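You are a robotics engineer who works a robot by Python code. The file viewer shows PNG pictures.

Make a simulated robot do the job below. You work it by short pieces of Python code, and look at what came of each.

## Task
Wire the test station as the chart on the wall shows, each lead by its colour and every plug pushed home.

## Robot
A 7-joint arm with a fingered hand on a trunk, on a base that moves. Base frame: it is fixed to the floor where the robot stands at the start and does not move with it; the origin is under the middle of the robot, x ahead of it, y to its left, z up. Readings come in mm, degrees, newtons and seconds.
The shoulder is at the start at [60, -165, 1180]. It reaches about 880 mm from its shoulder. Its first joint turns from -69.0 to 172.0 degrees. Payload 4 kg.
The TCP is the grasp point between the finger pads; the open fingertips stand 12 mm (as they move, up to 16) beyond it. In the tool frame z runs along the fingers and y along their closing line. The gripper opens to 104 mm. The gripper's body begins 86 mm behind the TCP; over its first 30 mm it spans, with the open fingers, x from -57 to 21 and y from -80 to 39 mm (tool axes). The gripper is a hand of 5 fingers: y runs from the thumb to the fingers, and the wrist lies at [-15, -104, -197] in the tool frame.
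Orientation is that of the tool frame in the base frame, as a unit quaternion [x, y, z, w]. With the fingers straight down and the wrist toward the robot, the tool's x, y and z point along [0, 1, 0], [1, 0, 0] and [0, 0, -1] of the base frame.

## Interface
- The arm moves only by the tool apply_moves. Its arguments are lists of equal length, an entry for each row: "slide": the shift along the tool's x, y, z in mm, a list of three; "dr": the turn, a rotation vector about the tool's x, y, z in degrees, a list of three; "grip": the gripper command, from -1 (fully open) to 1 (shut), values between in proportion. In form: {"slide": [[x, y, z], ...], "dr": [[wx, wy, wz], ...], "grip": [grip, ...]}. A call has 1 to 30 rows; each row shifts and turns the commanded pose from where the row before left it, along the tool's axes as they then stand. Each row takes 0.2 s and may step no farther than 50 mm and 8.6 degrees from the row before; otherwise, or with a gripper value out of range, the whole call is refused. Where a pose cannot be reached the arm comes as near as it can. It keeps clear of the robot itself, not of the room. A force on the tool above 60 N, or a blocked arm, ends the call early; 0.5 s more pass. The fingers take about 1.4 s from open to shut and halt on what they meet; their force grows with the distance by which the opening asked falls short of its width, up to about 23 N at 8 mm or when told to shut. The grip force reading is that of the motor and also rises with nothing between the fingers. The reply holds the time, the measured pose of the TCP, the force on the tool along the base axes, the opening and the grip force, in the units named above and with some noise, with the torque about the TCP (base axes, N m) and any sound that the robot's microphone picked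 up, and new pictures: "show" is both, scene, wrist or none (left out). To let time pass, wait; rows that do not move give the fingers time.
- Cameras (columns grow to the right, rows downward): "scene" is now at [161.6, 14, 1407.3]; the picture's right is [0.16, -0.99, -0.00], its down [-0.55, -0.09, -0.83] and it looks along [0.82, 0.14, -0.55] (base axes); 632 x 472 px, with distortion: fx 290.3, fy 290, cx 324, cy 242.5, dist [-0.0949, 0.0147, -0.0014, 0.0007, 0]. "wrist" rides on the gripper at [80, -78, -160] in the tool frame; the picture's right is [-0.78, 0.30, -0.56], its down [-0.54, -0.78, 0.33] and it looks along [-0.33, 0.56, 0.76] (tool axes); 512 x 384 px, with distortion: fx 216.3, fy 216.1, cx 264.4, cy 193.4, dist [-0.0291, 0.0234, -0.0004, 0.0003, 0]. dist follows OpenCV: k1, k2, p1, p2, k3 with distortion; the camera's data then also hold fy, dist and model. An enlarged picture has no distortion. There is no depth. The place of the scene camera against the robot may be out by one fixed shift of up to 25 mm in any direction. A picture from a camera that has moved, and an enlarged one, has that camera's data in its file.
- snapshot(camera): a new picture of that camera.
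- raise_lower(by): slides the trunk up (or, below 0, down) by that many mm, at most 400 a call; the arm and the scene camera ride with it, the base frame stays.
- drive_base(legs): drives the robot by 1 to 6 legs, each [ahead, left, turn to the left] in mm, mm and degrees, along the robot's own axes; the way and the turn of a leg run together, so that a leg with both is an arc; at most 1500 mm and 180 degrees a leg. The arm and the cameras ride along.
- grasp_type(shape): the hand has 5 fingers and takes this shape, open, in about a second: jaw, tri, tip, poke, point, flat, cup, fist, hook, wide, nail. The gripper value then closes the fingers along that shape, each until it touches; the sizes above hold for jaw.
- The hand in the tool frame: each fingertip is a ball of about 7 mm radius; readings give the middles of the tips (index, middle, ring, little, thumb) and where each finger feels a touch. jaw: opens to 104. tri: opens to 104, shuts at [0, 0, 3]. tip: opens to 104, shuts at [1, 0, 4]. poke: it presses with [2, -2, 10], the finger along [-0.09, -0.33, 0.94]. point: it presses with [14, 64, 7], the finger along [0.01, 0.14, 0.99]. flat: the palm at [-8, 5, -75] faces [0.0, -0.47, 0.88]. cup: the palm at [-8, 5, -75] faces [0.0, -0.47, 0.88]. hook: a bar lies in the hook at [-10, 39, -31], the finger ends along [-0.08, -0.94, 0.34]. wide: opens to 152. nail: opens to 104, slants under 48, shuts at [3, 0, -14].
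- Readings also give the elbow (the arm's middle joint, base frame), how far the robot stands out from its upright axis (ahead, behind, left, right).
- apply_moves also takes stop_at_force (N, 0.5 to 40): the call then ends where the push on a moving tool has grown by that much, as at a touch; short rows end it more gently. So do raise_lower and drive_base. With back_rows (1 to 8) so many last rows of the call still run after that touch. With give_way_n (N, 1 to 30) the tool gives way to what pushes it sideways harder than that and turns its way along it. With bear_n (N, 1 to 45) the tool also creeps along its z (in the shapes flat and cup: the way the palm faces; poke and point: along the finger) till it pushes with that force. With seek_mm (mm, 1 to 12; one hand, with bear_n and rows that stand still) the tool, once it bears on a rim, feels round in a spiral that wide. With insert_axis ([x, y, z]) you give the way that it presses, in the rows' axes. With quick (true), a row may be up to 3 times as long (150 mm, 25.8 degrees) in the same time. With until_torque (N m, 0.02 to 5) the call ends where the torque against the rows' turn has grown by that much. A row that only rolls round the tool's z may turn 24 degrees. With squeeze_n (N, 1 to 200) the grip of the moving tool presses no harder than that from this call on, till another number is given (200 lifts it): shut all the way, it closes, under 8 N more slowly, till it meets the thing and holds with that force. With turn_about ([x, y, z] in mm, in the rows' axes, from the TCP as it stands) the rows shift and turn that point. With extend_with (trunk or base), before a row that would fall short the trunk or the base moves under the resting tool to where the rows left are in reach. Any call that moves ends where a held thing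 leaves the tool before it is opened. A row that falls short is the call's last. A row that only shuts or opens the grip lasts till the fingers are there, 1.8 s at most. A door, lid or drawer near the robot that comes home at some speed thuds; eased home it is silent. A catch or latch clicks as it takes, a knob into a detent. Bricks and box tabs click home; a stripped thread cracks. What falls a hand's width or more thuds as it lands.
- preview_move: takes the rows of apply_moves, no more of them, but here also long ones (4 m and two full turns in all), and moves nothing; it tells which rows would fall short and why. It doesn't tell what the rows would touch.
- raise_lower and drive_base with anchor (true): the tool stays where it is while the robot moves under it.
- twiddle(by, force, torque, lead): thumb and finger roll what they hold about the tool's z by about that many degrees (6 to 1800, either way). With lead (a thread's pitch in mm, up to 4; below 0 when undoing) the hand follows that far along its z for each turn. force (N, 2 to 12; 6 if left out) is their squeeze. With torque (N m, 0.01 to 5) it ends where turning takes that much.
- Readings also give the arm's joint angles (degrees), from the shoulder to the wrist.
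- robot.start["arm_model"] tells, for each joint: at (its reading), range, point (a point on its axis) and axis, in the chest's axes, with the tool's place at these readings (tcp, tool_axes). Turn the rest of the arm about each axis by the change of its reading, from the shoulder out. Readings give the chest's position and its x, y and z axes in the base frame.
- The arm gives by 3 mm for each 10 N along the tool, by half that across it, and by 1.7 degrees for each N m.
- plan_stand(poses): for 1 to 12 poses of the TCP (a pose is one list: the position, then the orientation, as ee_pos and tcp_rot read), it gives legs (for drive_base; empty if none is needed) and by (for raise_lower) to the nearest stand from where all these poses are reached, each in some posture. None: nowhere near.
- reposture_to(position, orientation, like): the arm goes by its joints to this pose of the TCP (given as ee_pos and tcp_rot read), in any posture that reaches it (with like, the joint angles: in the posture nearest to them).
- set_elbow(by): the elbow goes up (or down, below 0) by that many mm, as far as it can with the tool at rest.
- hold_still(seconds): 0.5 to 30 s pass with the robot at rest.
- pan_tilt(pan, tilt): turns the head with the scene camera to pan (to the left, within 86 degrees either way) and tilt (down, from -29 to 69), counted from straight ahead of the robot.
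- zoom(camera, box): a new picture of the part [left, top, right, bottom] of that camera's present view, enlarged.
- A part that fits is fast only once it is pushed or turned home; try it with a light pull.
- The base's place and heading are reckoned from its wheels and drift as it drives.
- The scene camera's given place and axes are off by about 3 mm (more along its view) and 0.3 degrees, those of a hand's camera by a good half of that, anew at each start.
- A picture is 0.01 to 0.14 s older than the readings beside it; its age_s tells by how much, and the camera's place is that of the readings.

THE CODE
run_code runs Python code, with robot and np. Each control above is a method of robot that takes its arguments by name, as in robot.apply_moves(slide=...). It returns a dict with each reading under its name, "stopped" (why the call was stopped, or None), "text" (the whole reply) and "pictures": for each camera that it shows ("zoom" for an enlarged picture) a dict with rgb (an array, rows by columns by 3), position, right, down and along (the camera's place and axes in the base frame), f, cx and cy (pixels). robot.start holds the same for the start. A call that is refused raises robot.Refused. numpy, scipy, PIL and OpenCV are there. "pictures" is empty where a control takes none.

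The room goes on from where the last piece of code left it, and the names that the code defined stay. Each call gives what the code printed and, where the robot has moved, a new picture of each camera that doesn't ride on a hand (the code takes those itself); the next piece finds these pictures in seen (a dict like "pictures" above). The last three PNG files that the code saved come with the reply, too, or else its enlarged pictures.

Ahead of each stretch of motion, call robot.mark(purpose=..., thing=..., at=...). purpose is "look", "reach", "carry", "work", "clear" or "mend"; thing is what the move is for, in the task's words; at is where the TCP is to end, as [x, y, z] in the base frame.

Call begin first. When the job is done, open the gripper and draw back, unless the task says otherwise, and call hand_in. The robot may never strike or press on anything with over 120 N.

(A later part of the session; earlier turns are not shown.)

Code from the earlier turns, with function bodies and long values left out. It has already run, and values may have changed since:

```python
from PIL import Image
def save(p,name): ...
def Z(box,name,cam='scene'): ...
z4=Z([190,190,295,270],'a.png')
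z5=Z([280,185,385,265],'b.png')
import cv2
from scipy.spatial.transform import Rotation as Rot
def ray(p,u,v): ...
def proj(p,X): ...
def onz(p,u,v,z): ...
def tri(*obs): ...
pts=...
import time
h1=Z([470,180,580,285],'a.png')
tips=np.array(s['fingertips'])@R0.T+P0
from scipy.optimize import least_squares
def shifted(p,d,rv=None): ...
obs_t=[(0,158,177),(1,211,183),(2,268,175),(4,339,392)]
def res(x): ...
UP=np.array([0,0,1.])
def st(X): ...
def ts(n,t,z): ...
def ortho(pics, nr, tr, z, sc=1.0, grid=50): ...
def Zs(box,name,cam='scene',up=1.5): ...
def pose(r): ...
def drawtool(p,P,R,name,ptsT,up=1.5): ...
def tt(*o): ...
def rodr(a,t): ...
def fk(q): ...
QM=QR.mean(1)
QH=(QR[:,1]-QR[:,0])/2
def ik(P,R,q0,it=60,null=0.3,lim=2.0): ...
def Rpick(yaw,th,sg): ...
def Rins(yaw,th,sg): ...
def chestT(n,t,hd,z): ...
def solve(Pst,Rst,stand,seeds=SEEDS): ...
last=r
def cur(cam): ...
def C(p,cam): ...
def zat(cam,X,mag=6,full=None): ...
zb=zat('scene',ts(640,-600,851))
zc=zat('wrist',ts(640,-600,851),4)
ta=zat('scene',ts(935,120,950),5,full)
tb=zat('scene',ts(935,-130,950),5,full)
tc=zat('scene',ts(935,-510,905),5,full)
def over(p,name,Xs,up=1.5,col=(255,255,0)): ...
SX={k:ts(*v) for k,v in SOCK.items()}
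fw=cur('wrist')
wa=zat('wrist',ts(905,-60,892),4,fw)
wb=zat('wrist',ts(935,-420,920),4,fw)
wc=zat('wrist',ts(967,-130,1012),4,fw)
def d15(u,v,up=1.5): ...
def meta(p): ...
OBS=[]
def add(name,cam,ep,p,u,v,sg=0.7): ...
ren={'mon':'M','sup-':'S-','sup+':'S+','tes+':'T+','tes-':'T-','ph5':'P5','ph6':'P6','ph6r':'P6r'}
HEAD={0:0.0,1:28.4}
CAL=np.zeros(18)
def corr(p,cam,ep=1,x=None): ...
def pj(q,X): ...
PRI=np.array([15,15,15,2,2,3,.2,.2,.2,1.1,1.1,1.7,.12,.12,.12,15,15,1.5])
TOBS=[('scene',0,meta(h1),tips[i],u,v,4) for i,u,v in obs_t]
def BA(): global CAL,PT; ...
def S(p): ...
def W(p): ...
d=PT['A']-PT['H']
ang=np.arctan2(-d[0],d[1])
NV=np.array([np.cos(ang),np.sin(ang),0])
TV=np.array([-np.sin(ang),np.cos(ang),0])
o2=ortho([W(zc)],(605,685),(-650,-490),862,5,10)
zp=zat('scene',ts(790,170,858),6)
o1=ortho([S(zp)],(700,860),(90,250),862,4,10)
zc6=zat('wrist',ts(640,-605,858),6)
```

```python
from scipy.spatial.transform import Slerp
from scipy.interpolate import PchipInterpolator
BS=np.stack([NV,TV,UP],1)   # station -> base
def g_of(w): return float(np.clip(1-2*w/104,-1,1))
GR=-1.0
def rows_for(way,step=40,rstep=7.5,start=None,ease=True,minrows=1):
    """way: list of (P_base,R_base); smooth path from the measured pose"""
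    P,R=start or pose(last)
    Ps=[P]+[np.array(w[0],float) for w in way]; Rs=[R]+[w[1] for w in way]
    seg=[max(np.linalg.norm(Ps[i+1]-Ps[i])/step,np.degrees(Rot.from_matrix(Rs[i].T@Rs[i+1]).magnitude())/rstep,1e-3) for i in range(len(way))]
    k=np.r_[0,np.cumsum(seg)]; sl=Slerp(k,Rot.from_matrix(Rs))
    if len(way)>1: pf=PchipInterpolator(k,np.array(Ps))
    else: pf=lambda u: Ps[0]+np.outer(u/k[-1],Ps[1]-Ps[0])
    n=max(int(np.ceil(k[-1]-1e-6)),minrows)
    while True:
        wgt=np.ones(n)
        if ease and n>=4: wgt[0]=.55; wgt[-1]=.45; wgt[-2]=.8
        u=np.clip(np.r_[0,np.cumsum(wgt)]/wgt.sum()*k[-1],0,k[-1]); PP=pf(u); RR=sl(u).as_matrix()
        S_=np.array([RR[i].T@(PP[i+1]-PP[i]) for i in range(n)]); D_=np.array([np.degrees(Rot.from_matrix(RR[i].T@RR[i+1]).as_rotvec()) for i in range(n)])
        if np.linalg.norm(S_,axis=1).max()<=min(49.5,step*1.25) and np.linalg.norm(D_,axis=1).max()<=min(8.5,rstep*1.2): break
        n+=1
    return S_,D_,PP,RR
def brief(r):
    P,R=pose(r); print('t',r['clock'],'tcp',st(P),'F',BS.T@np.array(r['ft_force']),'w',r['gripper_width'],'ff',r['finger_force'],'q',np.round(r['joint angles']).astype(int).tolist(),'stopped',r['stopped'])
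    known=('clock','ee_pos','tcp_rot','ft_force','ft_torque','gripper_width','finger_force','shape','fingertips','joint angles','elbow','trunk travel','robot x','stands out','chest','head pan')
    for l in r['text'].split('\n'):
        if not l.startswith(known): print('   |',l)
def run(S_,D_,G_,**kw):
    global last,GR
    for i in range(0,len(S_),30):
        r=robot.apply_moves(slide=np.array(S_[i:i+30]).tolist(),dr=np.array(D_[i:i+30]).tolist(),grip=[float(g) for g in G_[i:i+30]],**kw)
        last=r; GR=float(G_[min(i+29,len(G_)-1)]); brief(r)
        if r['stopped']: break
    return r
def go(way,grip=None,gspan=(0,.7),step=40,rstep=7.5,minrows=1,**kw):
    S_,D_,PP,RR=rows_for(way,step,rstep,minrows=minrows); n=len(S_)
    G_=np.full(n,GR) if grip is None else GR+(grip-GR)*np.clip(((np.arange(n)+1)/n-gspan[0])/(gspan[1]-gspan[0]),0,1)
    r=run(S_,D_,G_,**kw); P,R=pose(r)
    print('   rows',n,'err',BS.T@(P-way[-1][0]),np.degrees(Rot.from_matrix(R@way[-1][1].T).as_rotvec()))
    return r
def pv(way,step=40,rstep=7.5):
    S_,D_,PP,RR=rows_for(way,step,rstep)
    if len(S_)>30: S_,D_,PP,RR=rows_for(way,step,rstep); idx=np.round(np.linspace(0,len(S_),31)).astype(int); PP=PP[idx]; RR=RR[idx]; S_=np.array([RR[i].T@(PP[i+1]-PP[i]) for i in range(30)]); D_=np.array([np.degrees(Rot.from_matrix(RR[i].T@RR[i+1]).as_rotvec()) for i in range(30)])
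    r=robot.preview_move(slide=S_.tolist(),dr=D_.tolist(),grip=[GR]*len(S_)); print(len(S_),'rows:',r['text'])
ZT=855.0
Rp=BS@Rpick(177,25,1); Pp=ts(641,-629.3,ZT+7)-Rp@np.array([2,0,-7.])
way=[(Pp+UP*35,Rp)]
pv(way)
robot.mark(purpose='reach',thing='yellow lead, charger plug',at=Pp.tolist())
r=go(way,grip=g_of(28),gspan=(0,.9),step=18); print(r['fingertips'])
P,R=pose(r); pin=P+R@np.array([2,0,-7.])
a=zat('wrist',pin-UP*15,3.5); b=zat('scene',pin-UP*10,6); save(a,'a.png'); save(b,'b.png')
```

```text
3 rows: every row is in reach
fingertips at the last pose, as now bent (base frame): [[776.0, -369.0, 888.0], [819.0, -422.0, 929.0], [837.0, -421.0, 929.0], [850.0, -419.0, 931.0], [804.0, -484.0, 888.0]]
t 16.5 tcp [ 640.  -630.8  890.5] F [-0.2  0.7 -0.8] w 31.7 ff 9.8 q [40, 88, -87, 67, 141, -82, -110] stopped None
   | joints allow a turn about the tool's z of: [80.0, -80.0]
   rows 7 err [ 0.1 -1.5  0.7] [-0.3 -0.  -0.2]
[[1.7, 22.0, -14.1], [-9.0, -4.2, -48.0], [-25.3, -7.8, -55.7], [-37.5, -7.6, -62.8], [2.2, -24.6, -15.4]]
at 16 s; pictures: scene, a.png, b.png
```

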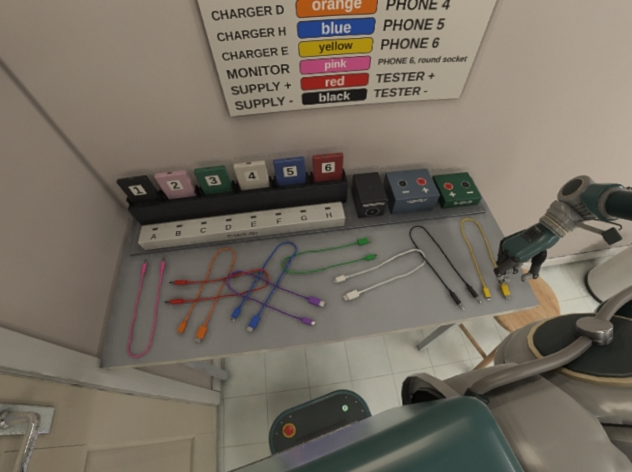

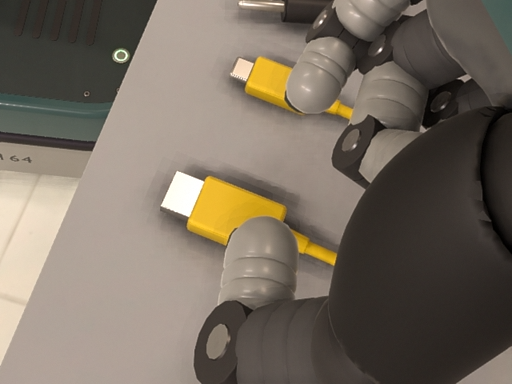

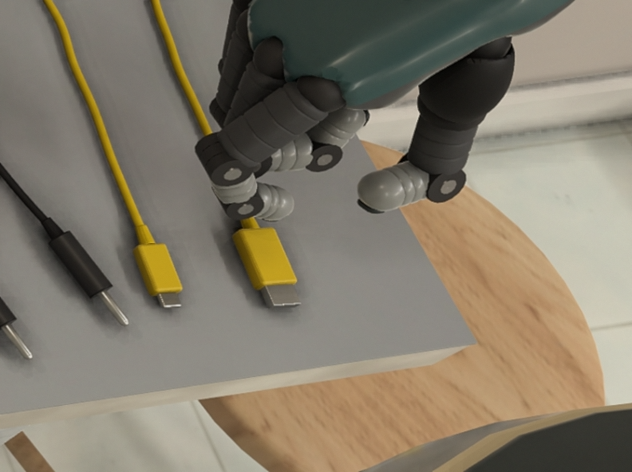

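```python
r=robot.hold_still(seconds=0.5); last=r; brief(r); print(r['fingertips'])
P0,R0=pose(r); pin=P0+R0@np.array([2,0,-14.])
a=zat('wrist',pin+R0@[-8,-2,-6],4); 
fs=cur('scene'); u,v=proj(S(fs),pin+R0@[-8,0,-10])[0]; b=robot.zoom(camera='scene',box=[u-32,v-24,u+32,v+24])['pictures']['zoom']
T=[P0+R0@np.array(q) for q in r['fingertips']]
over(W(a),'a.png',T,2); _=over(S(b),'b.png',T,1.5)
```

```text
t 17.0 tcp [ 640.1 -630.8  890.7] F [ 0.1 -0.1 -0.6] w 27.6 ff 0.1 q [40, 88, -87, 67, 141, -82, -110] stopped None
   | mean force: [-0.17, -0.03, 0.15]
[[2.4, 20.7, -14.4], [-8.7, -4.1, -46.5], [-24.7, -7.4, -54.9], [-35.7, -8.1, -62.3], [1.8, -22.3, -15.0]]
at 17 s; pictures: scene, a.png, b.png
```

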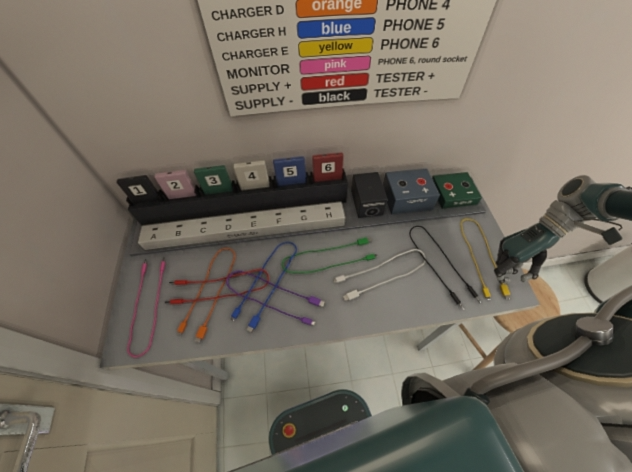

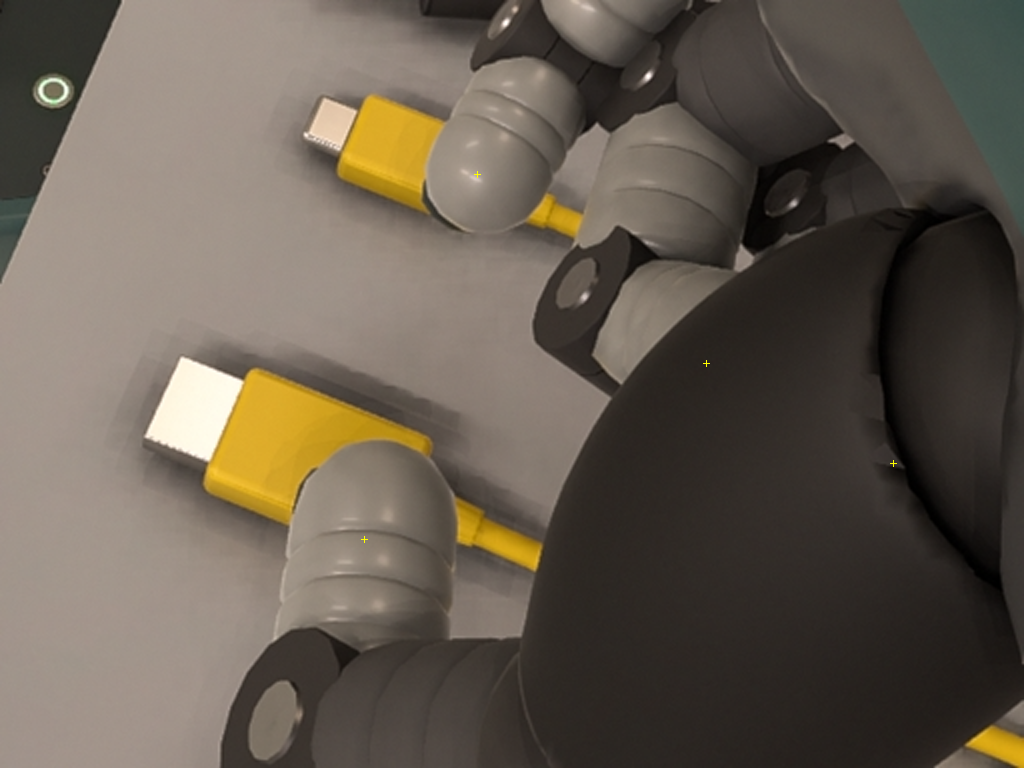

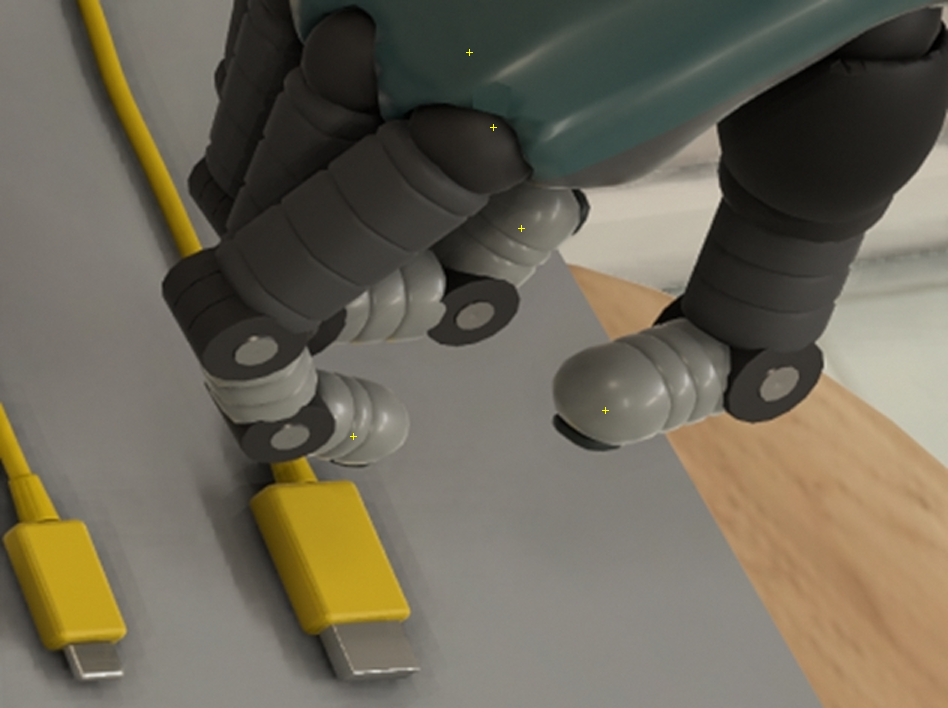

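```python
def t2(wu,wv,su,sv,wp=None,sp=None,uw=2,us=1.5):
    X,e=tri((W(wp or a),*d15(wu,wv,uw)),(S(sp or b),*d15(su,sv,us))); return 'tool',R0.T@(X-P0),'st',st(X),e
print('idx tip',*t2(488,170,366,420)); print('th tip',*t2(379,505,600,393))
print('idx DIP',*t2(505,18,289,436)); print('th IP',*t2(275,720,779,383)); print('mid DIP',*t2(578,284,474,316))
print('A tip TL',*t2(182,358,357,671)); print('A tip TR',*t2(146,438,419,668)); print('A body FL top',*t2(252,369,327,622)); print('A body FR top',*t2(207,470,410,614)); print('A body BL top',*t2(432,440,272,484))
print('C body FL',*t2(371,97,58,642)); print('C body FR',*t2(341,160,125,636));print('C tip L',*t2(323,97,79,675)); print('C tip R',*t2(305,130,122,672))
```

```text
idx tip tool [  2.8  19.8 -17.8] st [ 646.1 -611.2  908. ] [0.3, 0.3]
th tip tool [  2.7 -19.8 -18.8] st [ 644.4 -650.8  909. ] [0.7, 0.7]
idx DIP tool [  8.   36.7 -20.3] st [ 643.5 -594.2  912.3] [0.5, 0.5]
th IP tool [  9.1 -43.3 -24.1] st [ 639.7 -674.   916.6] [0.4, 0.4]
mid DIP tool [ -2.    3.7 -33.9] st [ 656.4 -627.8  920.5] [0.4, 0.4]
A tip TL tool [ 6.7  6.3 36.3] st [ 619.  -623.4  860.7] [0.2, 0.2]
A tip TR tool [ 6.7 -4.9 36.9] st [ 618.1 -634.6  860.1] [0.2, 0.2]
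A body FL top tool [-1.   8.1 32. ] st [ 627.9 -622.2  861.2] [0.2, 0.2]
A body FR top tool [-0.5 -6.4 31.7] st [ 626.8 -636.6  861.8] [0.5, 0.5]
A body BL top tool [-23.2   7.4  20.7] st [ 652.7 -624.3  862.1] [0.5, 0.5]
C body FL tool [-3.2 54.  33.4] st [ 631.8 -576.3  858.9] [0.0, 0.0]
C body FR tool [-2.6 42.4 33.1] st [ 630.8 -587.9  859.4] [0.3, 0.3]
C tip L tool [ 1.8 52.  36.9] st [ 625.6 -578.   857.8] [0.4, 0.4]
C tip R tool [ 2.8 45.2 36.1] st [ 624.8 -584.8  858.9] [0.4, 0.4]
at 17 s; pictures: none, as the robot has not moved
```

```python
PIN=np.array([2.4,-0.4,-14.5]); ZT=853.5
Rp=BS@Rpick(176.5,25,1); Pp=ts(641.5,-630.4,ZT+7)-Rp@PIN
r=go([(Pp+UP*6,Rp)],step=15)
r=go([(Pp-UP*4,Rp)],step=1.5,stop_at_force=3)
P0,R0=pose(r); pin=P0+R0@PIN; print('pin',st(pin),r['fingertips'])
def look(X=None,wm=4,sw=32,names=('a.png','b.png'),marks=()):
    global a,b,P0,R0
    P0,R0=pose(last); X=P0+R0@PIN if X is None else X
    a=zat('wrist',X,wm); fs=cur('scene'); u,v=proj(S(fs),X)[0]; b=robot.zoom(camera='scene',box=[u-sw,v-sw*.75,u+sw,v+sw*.75])['pictures']['zoom']
    over(W(a),names[0],marks,2); over(S(b),names[1],marks,1.5)
look()
```

```text
t 18.0 tcp [ 637.9 -628.9  849.6] F [ 0.4 -0.7 -0.2] w 27.8 ff 0.1 q [37, 83, -88, 60, 144, -80, -114] stopped None
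   | joints allow a turn about the tool's z of: [70.0, -80.0]
   rows 3 err [ 0.3  0.9 -2.7] [0.2 0.2 0.1]
t 19.5 tcp [ 637.  -629.6  844. ] F [-1.4 -0.   2.5] w 27.8 ff 0.0 q [36, 82, -88, 60, 144, -79, -114] stopped None
   | touch: [-, -, -, -, [-2.3, -23.5, -7.8]]
   | joints allow a turn about the tool's z of: [70.0, -80.0]
   rows 6 err [-0.6  0.2  1.7] [-0.2 -0.4  0.1]
pin [ 640.8 -630.1  858.2] [[2.4, 20.7, -14.4], [-8.7, -4.1, -46.5], [-24.7, -7.4, -54.9], [-35.7, -8.1, -62.3], [1.6, -21.2, -15.5]]
at 19 s; pictures: scene, a.png, b.png
```

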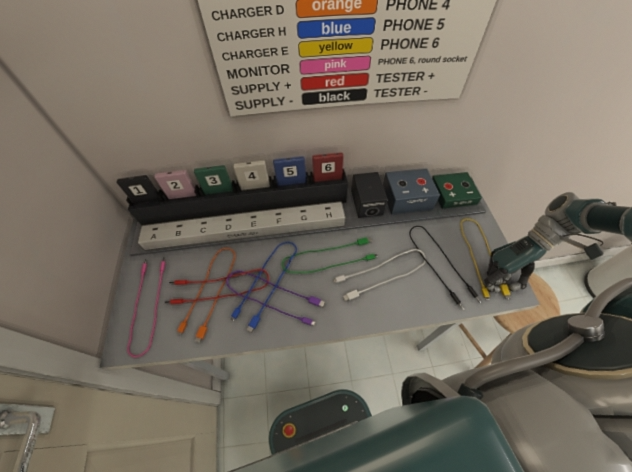

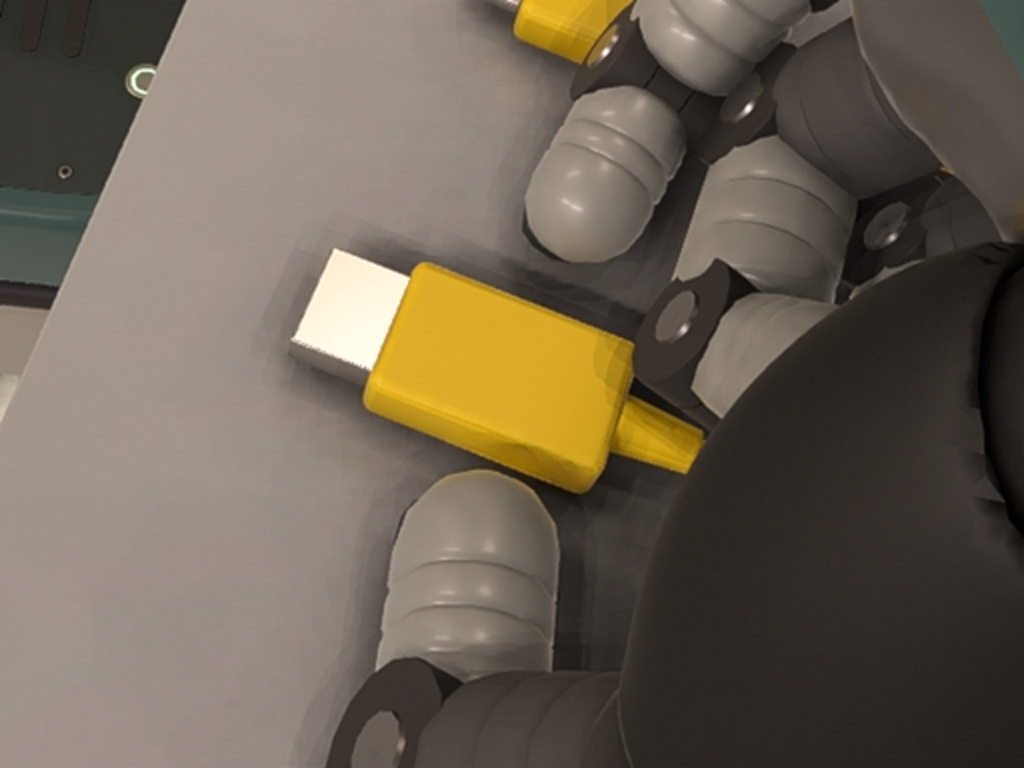

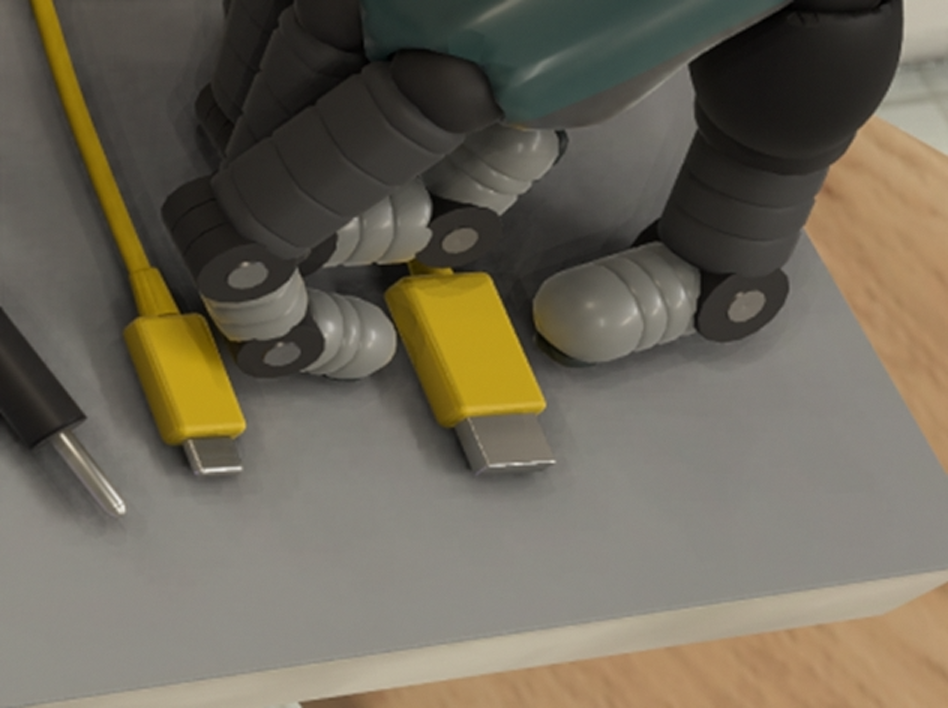

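```python
Z3=[0,0,0]
def still(n,g,**kw): return run([Z3]*n,[Z3]*n,[g]*n,**kw)
r=still(2,1.0,squeeze_n=8,bear_n=3); print(r['fingertips'])
look()
```

```text
t 21.4 tcp [ 637.  -629.8  843.8] F [-0.3  0.1  3.5] w 11.9 ff 8.4 q [36, 82, -88, 60, 144, -79, -114] stopped None
   | mean force: [0.25, -0.39, 3.47]
   | touch: [[0.0, 9.0, -10.4], -, -, -, [0.5, -8.1, -12.2]]
   | joints allow a turn about the tool's z of: [70.0, -80.0]
[[3.0, 11.5, -13.8], [-8.4, -4.4, -54.8], [-24.8, -7.7, -61.7], [-36.3, -7.5, -68.0], [2.7, -15.0, -15.3]]
at 21 s; pictures: scene, a.png, b.png
```

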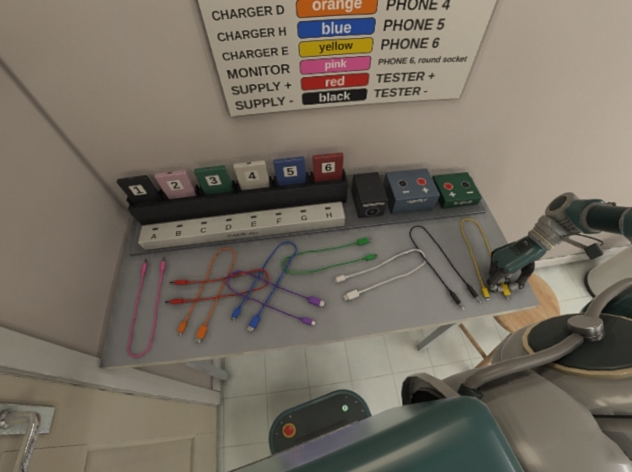

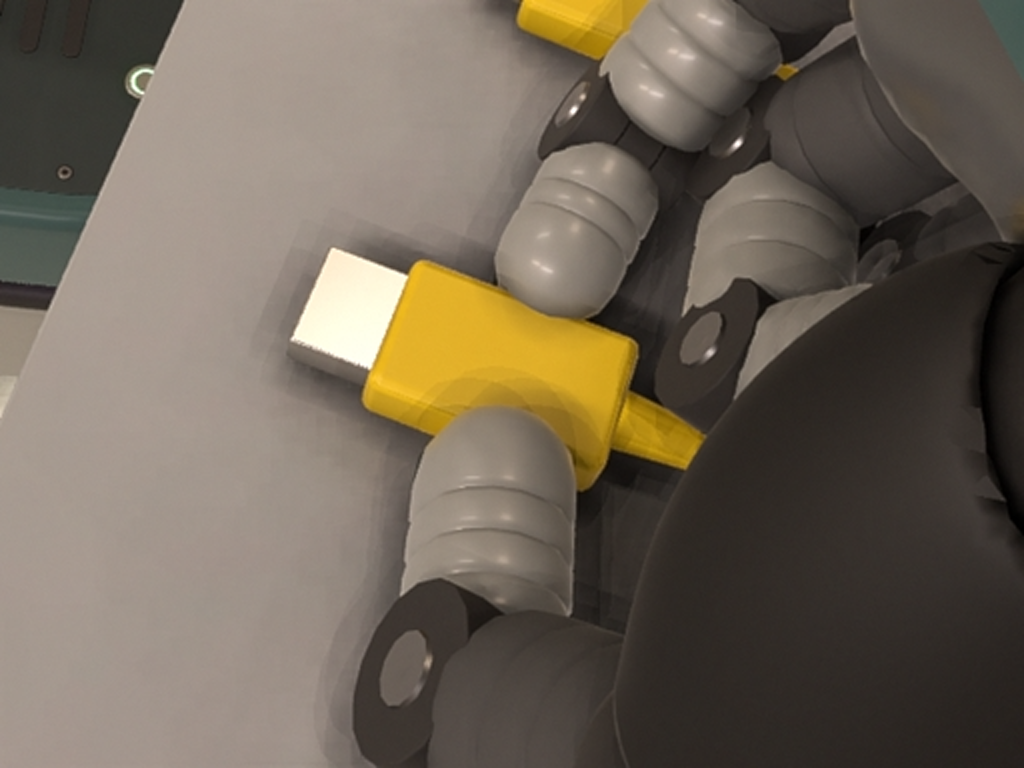

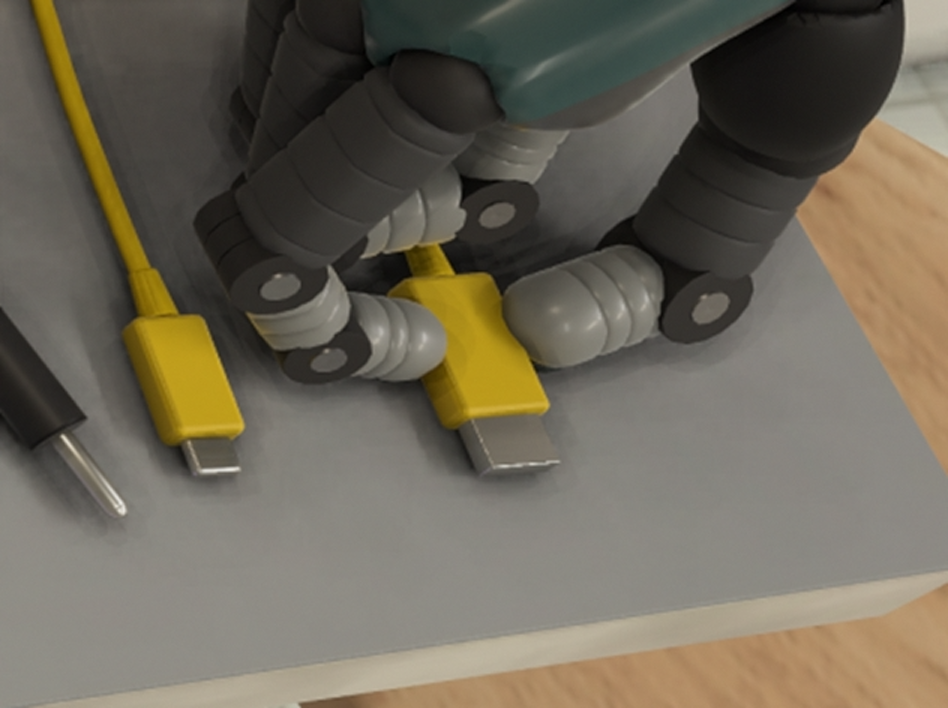

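```python
robot.mark(purpose='carry',thing='yellow lead, charger plug',at=(PT['E']+UP*20).tolist())
P,R=pose(last)
r=go([(P+UP*50,R)],step=9,squeeze_n=14); print(r['fingertips'])
look()
```

```text
t 23.0 tcp [ 637.1 -629.1  892.3] F [-0.   0.9  0.3] w 11.6 ff 6.8 q [39, 89, -86, 68, 141, -81, -110] stopped None
   | touch: [[1.8, 6.8, -11.1], -, -, -, [2.5, -9.5, -12.5]]
   | joints allow a turn about the tool's z of: [80.0, -80.0]
   rows 6 err [ 0.1  0.7 -1.5] [-0.1 -0.   0. ]
[[4.3, 13.1, -13.3], [-8.9, -3.0, -58.3], [-25.0, -4.5, -65.4], [-37.3, -5.9, -71.1], [3.7, -13.6, -15.1]]
at 23 s; pictures: scene, a.png, b.png
```

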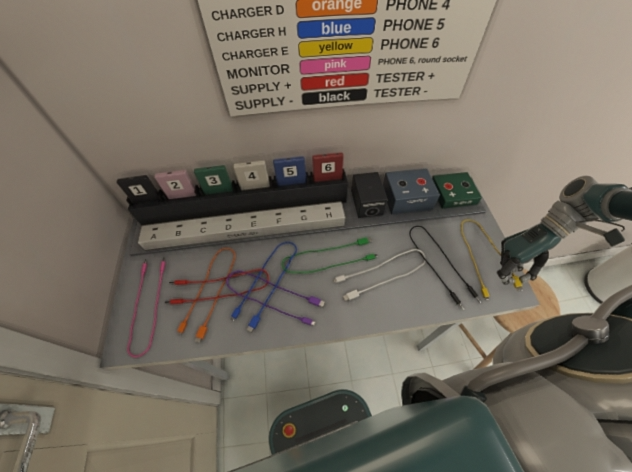

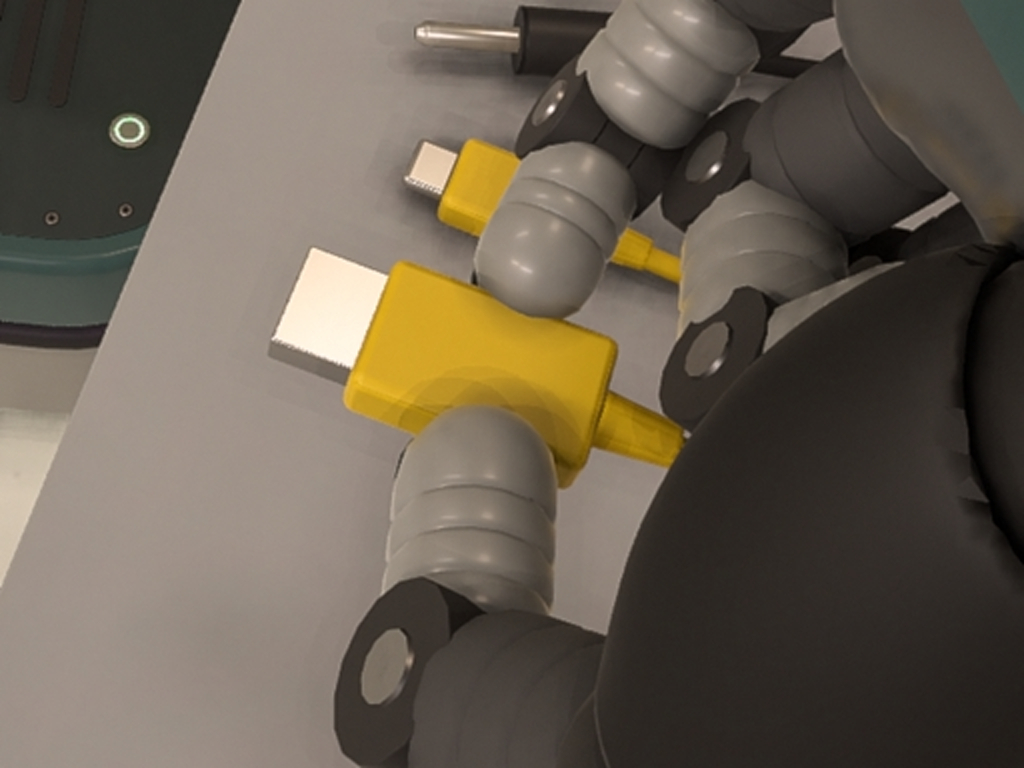

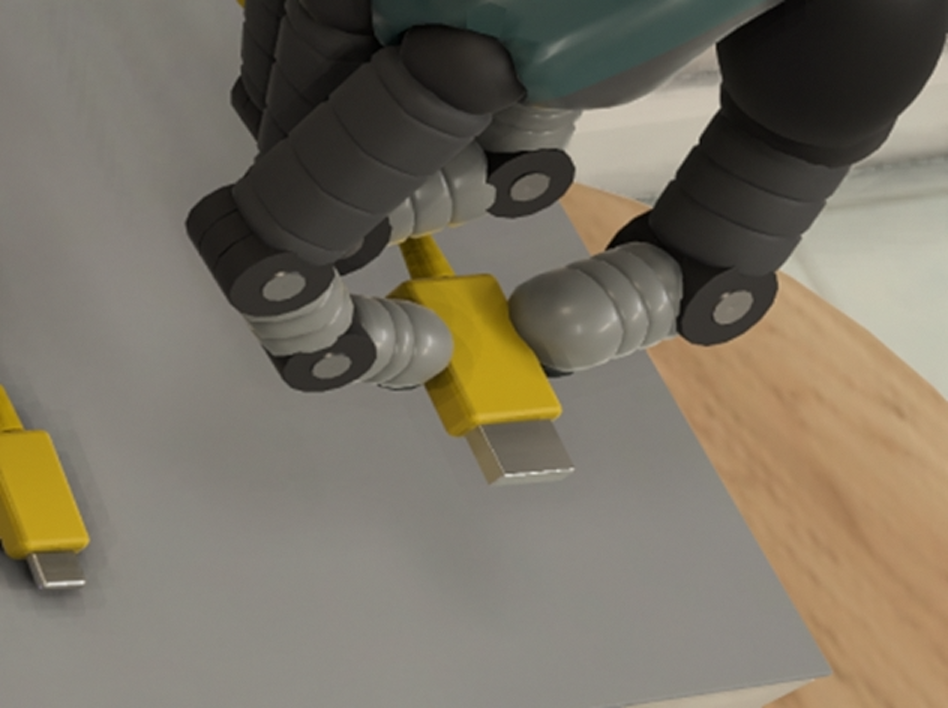

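```python
ft=np.array(last['fingertips']); mid=P0+R0@((ft[0]+ft[4])/2)
TOBS.append(('wrist',1,meta(a),mid,*d15((543+472)/2,(254+475)/2,2),4))
TOBS.append(('scene',1,meta(b),mid,*d15((410+556)/2,(343+321)/2),4))
for k,wv,sv in [('h1',(313,248),(503,474)),('h2',(271,340),(573,468)),('yct2',(423,142),(44,583))]:
    add(k,'wrist',1,a,*d15(*wv,2),1.2); add(k,'scene',1,b,*d15(*sv),1.5)
ZC=[('yat',856.8,0.6)]
def BA():
    global CAL,PT
    names=sorted({o[0] for o in OBS if sum(p[0]==o[0] for p in OBS)>1}); idx={k:i for i,k in enumerate(names)}
    X0=[tri(*[(corr(o[3],o[1],o[2]),o[4],o[5]) for o in OBS if o[0]==k])[0] for k in names]
    ob=[o for o in OBS if o[0] in idx]
    def res(x):
        c=x[:18]; X=x[18:].reshape(-1,3); out=[c/PRI]; cache={}
        for k,cam,ep,p,u,v,sg in ob:
            key=(cam,ep,p['cx'],p['cy'],p['position'][0])
            if key not in cache: cache[key]=corr(p,cam,ep,c)
            out.append((pj(cache[key],X[idx[k]])-[u,v])/sg)
        for cam,ep,p,Xk,u,v,sg in TOBS:
            if ep==0: Xk=rodr(UP,np.radians(c[17]))@Xk+[c[15],c[16],0]
            out.append((pj(corr(p,cam,ep,c),Xk)-[u,v])/sg)
        out.append([(X[idx[k]][2]-z)/sg for k,z,sg in ZC])
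        out.append([(X[idx[k1]][2]-X[idx[k2]][2])/.2 for k1,k2 in (('A','H'),('P1','P6'))])
        return np.concatenate(out)
    f=least_squares(res,np.r_[CAL,np.ravel(X0)],loss='soft_l1',f_scale=2)
    CAL=f.x[:18]; PT={k:f.x[18:].reshape(-1,3)[i] for k,i in idx.items()}
    sdv=np.sqrt(np.diag(np.linalg.inv(f.jac.T@f.jac)))
    print('cal',np.round(CAL,2).tolist()); print('rms',np.sqrt(np.mean(f.fun[18:]**2)),'max',np.abs(f.fun[18:]).max(), 'pt sd',sdv[18:21],'last',f.fun[-8:])
    return f
f=BA()
for k in PT: print(k,st(PT[k]),end='; ')
```

```text
cal [-7.89, 1.2, -10.15, 0.22, 0.68, -0.36, 0.25, 0.02, 0.18, -1.52, 1.91, -0.78, 0.42, 0.06, -0.0, 4.58, -2.05, -0.44]
rms 0.4013212121050512 max 2.510793161578377 pt sd [1.2 1.8 0.9] last [-0.5  0.1 -0.1 -2.5  0.9  0.6 -0.   0. ]
A [906.3 192.2 897.8]; B [906.1 129.5 897.8]; C [906.3  66.9 897.6]; D [906.2   4.  897.8]; E [906.2 -58.7 897.6]; F [ 906.2 -121.6  897.7]; G [ 906.1 -184.3  897.9]; H [ 906.3 -246.8  897.8]; M [ 933.2 -360.4  928.4]; P1 [ 968.1  202.6 1018. ]; P2 [ 967.6  110.6 1018.2]; P3 [ 967.9   18.9 1017.9]; P4 [ 968.1  -72.7 1017.8]; P5 [ 967.8 -164.4 1017.9]; P6 [ 967.7 -248.  1018. ]; P6r [ 968.2 -277.9 1017.9]; S+ [ 940.1 -500.6  923.3]; S- [ 940.3 -448.9  923.4]; T+ [ 940.  -587.9  893.7]; T- [ 939.6 -639.3  893.8]; bkt [ 618.5 -556.5  858.6]; h1 [ 616.1 -623.1  906.6]; h2 [ 615.2 -634.7  906.8]; yat [ 617.  -627.8  857.1]; yct [ 623.7 -580.2  856.2]; yct2 [ 623.9 -574.9  855.3];
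at 23 s; pictures: none, as the robot has not moved
```

```python
ZT=850.5
def RP(yaw,th,sg=1): return BS@Rpick(yaw,th,sg)
def RI(yaw,th=25,sg=1): return BS@Rins(yaw,th,sg)
def WP(n,t,z,R): return (ts(n,t,z)-R@PIN,R)
def track(way,step=40,rstep=7.5,null=0.15):
    S_,D_,PP,RR=rows_for(way,step,rstep); q=np.array(last['joint angles'],float)
    c=np.array(last['chest position']); Rc=np.array(last['chest axes']).T
    for i in range(0,len(PP)):
        q,e,er=ik(Rc.T@(PP[i]-c),Rc.T@RR[i],q,it=14,null=null)
        if i%3==0 or i==len(PP)-1: 
            ps=fk(q)[2]@Rc.T+c; print(i,st(PP[i]).round(0),q.round(0),'e%.0f %.0f'%(e,er),'wr',st(ps[5]).round(0),'el',st(ps[3]).round(0))
way=[WP(690,-612,1100,RP(177,10)),WP(715,-590,1300,RP(180,-20)),WP(715,-400,1320,RP(180,-25)),WP(700,-182,1300,RP(180,-25)),WP(790,-150,1080,RP(180,-45)),WP(900,-62,960,RI(0))]
pv(way); track(way)
```

```text
30 rows: every row is in reach
fingertips at the last pose, as now bent (base frame): [[879.0, 205.0, 959.0], [849.0, 180.0, 990.0], [850.0, 179.0, 1007.0], [851.0, 177.0, 1020.0], [886.0, 179.0, 960.0]]
0 [ 637. -629.  892.] [  37.   88.  -83.   67.  141.  -82. -110.] e0 0 wr [ 727. -738. 1066.] el [ 504. -647. 1277.]
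3 [ 666. -621.  987.] [  43.   99.  -77.   79.  139.  -84. -104.] e0 0 wr [ 734. -729. 1171.] el [ 464. -655. 1328.]
6 [ 693. -610. 1101.] [ 57. 107. -69.  87. 136. -90. -95.] e0 0 wr [ 729. -717. 1294.] el [ 419. -656. 1350.]
9 [ 714. -602. 1239.] [ 69. 110. -55.  89. 135. -98. -90.] e0 0 wr [ 695. -707. 1436.] el [ 391. -656. 1347.]
12 [ 724. -566. 1295.] [ 77. 111. -50.  96. 135. -94. -85.] e0 0 wr [ 667. -670. 1484.] el [ 384. -657. 1335.]
15 [ 724. -433. 1307.] [ 81. 105. -46. 117. 131. -82. -63.] e0 0 wr [ 657. -538. 1493.] el [ 413. -659. 1324.]
18 [ 715. -302. 1304.] [ 81.  86. -38. 131. 118. -79. -33.] e0 0 wr [ 645. -406. 1489.] el [ 523. -642. 1310.]
21 [ 707. -189. 1291.] [ 90.  62. -47. 136. 101. -81.  -8.] e0 0 wr [ 637. -294. 1476.] el [ 643. -571. 1314.]
24 [ 736. -163. 1218.] [ 84.  62. -60. 140.  80. -70.  -9.] e9 1 wr [ 653. -265. 1397.] el [ 646. -568. 1292.]
27 [ 792. -154. 1089.] [ 63.  63. -74. 139.  37. -53.  -7.] e0 0 wr [ 668. -258. 1243.] el [ 625. -576. 1227.]
30 [ 855. -113. 1006.] [ 48.  51. -75. 123.   6. -45.  -5.] e0 0 wr [ 701. -217. 1130.] el [ 635. -530. 1150.]
33 [914. -62. 956.] [ 41.  38. -72. 104. -12. -36.  -4.] e0 0 wr [ 742. -166. 1053.] el [ 638. -467. 1091.]
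at 23 s; pictures: scene
```

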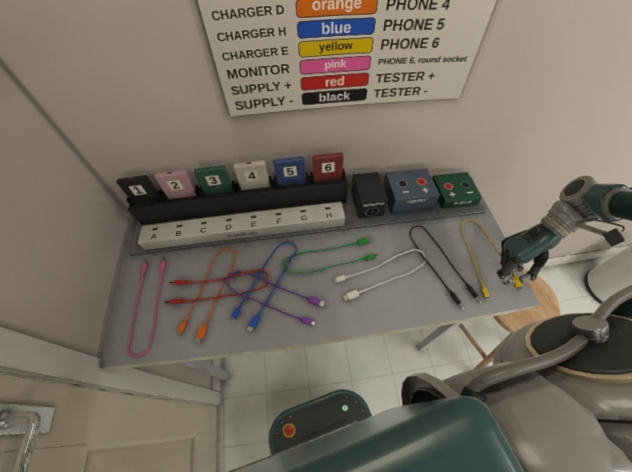

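```python
r=go([WP(675,-615,1100,RP(177,8)),WP(690,-595,1330,RP(180,-20))],step=32)
fs=cur('scene'); z=robot.zoom(camera='scene',box=[380,60,632,330])['pictures']['zoom']; save(z,'a.png'); save(cur('wrist'),'b.png'); print(r['fingertips'])
```

```text
t 26.3 tcp [ 697.5 -597.1 1319. ] F [-0.2 -0.1 -0.9] w 11.6 ff 6.8 q [60, 120, -42, 91, 146, -95, -95] stopped None
   | touch: [[2.7, 7.0, -11.0], -, -, -, [2.0, -8.6, -13.1]]
   | joints allow a turn about the tool's z of: [270.0, -90.0]
   rows 14 err [ 0.3 -2.5  1.8] [ 0.3  0.  -0. ]
[[4.3, 13.1, -13.3], [-8.9, -3.0, -58.3], [-25.0, -4.5, -65.4], [-37.3, -5.9, -71.1], [3.7, -13.6, -15.1]]
at 27 s; pictures: scene, a.png, b.png
```

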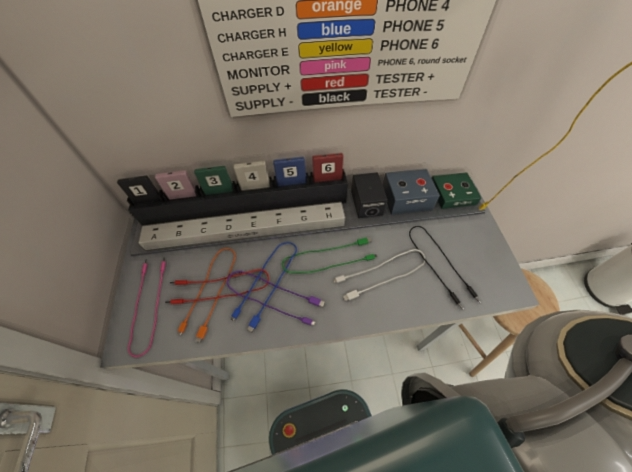

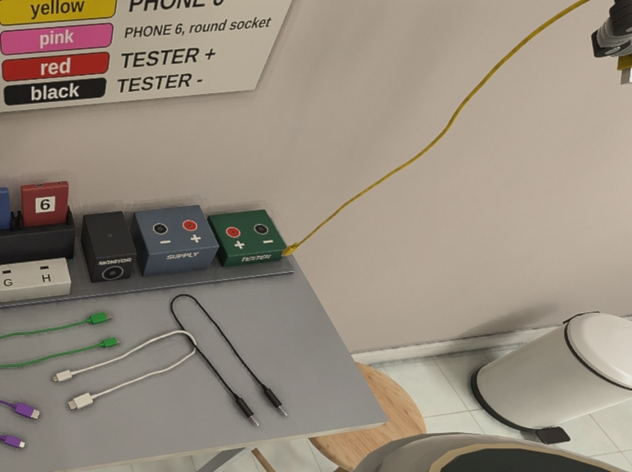

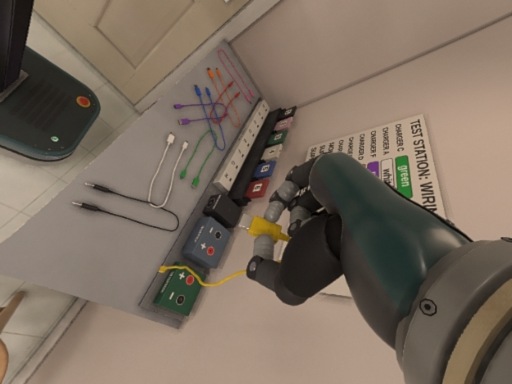

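```python
def cmask(im,col):
    im=np.asarray(im).astype(np.uint8); h=cv2.cvtColor(im,cv2.COLOR_RGB2HSV).astype(int); H,Sa,V=h[...,0]*2,h[...,1],h[...,2]
    return {'yellow':(H>38)&(H<62)&(Sa>150)&(V>70),'orange':(H>14)&(H<36)&(Sa>170)&(V>80),'red':((H<12)|(H>348))&(Sa>150)&(V>70),'pink':(H>315)&(H<348)&(Sa>90)&(V>90),'purple':(H>265)&(H<300)&(Sa>90),'blue':(H>210)&(H<240)&(Sa>120),'green':(H>105)&(H<150)&(Sa>120)}[col]
X,e=tri((S(fs),483,207),(W(cur('wrist')),162,268)); print(st(X),e)
for i in range(3):
    a=zat('wrist',X,4); b=zat('scene',X,4); print(a['age_s'],b['age_s'])
    for p,nm in((W(a),'w'),(S(b),'s')):
        m=cmask(p['rgb'],'yellow').astype(np.uint8); dt=cv2.distanceTransform(m,cv2.DIST_L2,3); v,u=np.unravel_index(np.argmax(cv2.GaussianBlur(dt,(0,0),2)),m.shape); print(nm,u,v)
    time.sleep(0.3)
save(a,'a.png'); save(b,'b.png')
```

```text
[ 812.9 -601.7  959.4] [1.6, 1.6]
0.072 0.093
w 177 128
s 312 322
0.096 0.062
w 171 123
s 314 325
0.096 0.062
w 171 123
s 314 325
at 31 s; pictures: a.png, b.png
```

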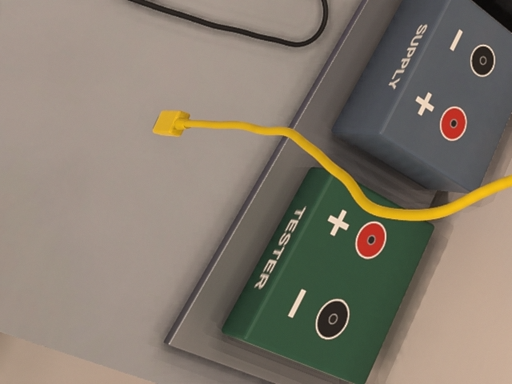

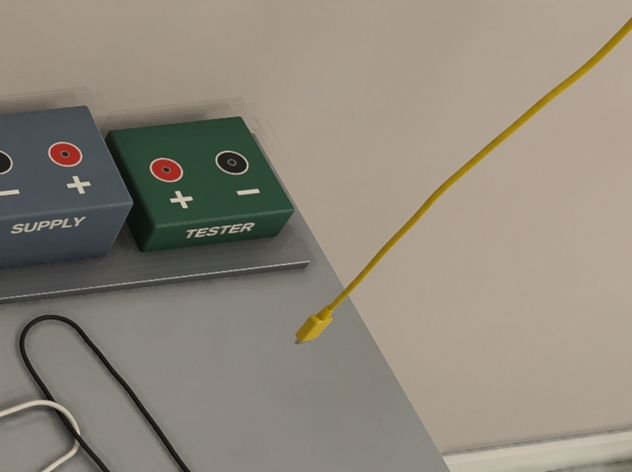

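```python
r=robot.hold_still(seconds=0.5); last=r
a=zat('wrist',X,4); b=zat('scene',X,4); uv=[]
for p in (a,b):
    m=cmask(p['rgb'],'yellow').astype(np.uint8); dt=cv2.distanceTransform(m,cv2.DIST_L2,3); v,u=np.unravel_index(np.argmax(cv2.GaussianBlur(dt,(0,0),2)),m.shape); uv.append((u,v))
print(uv); X,e=tri((W(a),*uv[0]),(S(b),*uv[1])); print(st(X),e)
P,R=pose(last); print(st(P+R@PIN))
def chk(w,q0=None,dz=0):
    c=np.array(last['chest position'])+UP*dz; Rc=np.array(last['chest axes']).T
    q,e,er=ik(Rc.T@(w[0]-c),Rc.T@w[1],last['joint angles'] if q0 is None else q0,it=50)
    ps=fk(q)[2]@Rc.T+c; return f"q{q.round(0)} m{np.min(QH-np.abs(q-QM)):.0f} e{e:.0f}/{er:.0f} wr{st(ps[5]).round(0)} el{st(ps[3]).round(0)}"
for yaw,th,off,drop in [(180,-20,120,385),(200,-20,120,385),(220,-20,120,385),(180,0,100,410),(200,0,100,410),(180,20,80,435)]:
    d=-np.array([np.cos(np.radians(yaw)),np.sin(np.radians(yaw))])*off
    print(yaw,th,chk(WP(705-d[0],-182-d[1],ZT+drop+10,RP(yaw,th)),[81,86,-38,131,118,-79,-33]))
```

```text
[(np.int64(169), np.int64(120)), (np.int64(315), np.int64(327))]
[ 753.9 -589.1  950.9] [0.2, 0.2]
[ 690.2 -597.5 1331.6]
180 -20 q[113.  57. -73. 131. 116. -76.  -5.] m13 e90/12 wr[ 646. -248. 1494.] el[ 647. -549. 1385.]
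200 -20 q[ 90.  72. -54. 131. 129. -79. -39.] m13 e71/8 wr[ 677. -333. 1464.] el[ 596. -604. 1314.]
220 -20 q[ 69.  85. -38. 139. 137. -76. -66.] m5 e0/0 wr[ 645. -369. 1423.] el[ 524. -640. 1303.]
180 0 q[ 91.  64. -52. 141. 119. -77.   5.] m3 e0/0 wr[ 622. -286. 1453.] el[ 634. -576. 1317.]
200 0 q[ 83.  66. -47. 134. 130. -83. -22.] m10 e0/0 wr[ 663. -308. 1453.] el[ 623. -585. 1297.]
180 20 q[ 82.  58. -47. 126. 129. -84.   5.] m18 e0/0 wr[ 704. -286. 1461.] el[ 657. -553. 1290.]
at 32 s; pictures: scene, 112_zoom.png, 114_zoom.png
```

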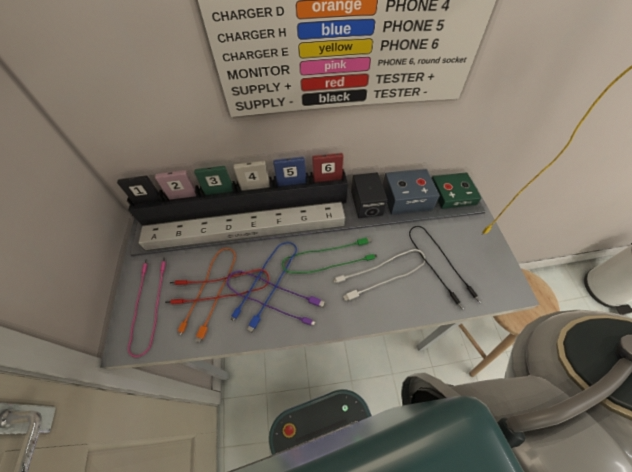

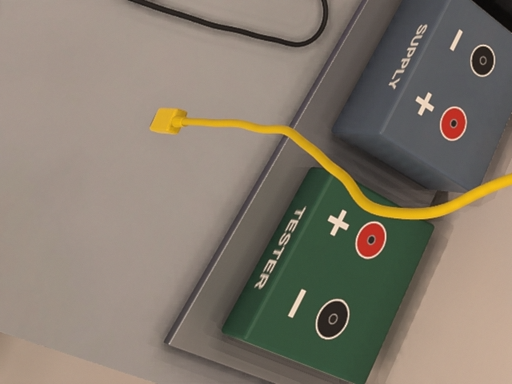

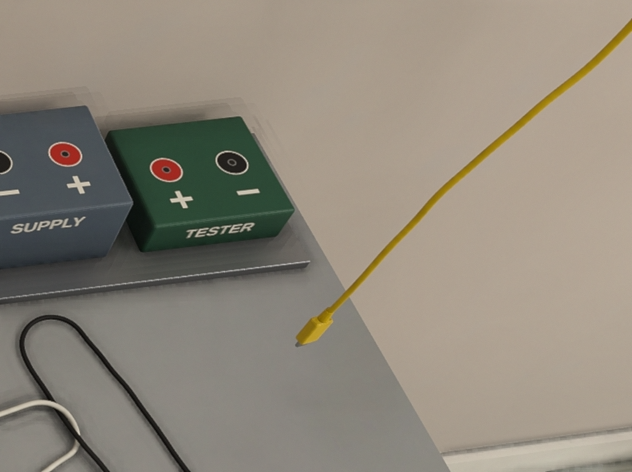

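```python
way=[WP(665,-400,1325,RP(182,-14)),WP(645,-192,1285,RP(185,-8))]
pv(way)
r=go(way,step=28)
r=robot.hold_still(seconds=1.0); last=r
def hang(col,X,m=4):
    global a,b
    a=zat('wrist',X,m); b=zat('scene',X,m); uv=[]
    for p in (a,b):
        mk=cmask(p['rgb'],col).astype(np.uint8); dt=cv2.distanceTransform(mk,cv2.DIST_L2,3); v,u=np.unravel_index(np.argmax(cv2.GaussianBlur(dt,(0,0),2)),mk.shape); uv.append((int(u),int(v)))
    X,e=tri((W(a),*uv[0]),(S(b),*uv[1])); print(uv,st(X),e); save(a,'a.png'); save(b,'b.png'); return X
X=hang('yellow',ts(705,-182,895))
```

```text
11 rows: every row is in reach
fingertips at the last pose, as now bent (base frame): [[668.0, 9.0, 1281.0], [680.0, -2.0, 1328.0], [694.0, 3.0, 1337.0], [705.0, 5.0, 1343.0], [679.0, -15.0, 1282.0]]
t 35.4 tcp [ 651.1 -188.8 1269.2] F [-0.5 -0.6 -1.1] w 10.8 ff 6.3 q [-5, 125, 33, 136, 147, -47, -38] stopped None
   | touch: [[0.5, 6.7, -10.9], -, -, -, [0.5, -9.1, -12.3]]
   | joints allow a turn about the tool's z of: [20.0, -120.0]
   rows 15 err [ 1.7  2.5 -1.8] [-0.4 -0.1 -0.1]
[(211, 254), (381, 229)] [ 706.3 -217.8  884.8] [0.2, 0.2]
at 37 s; pictures: scene, a.png, b.png
```

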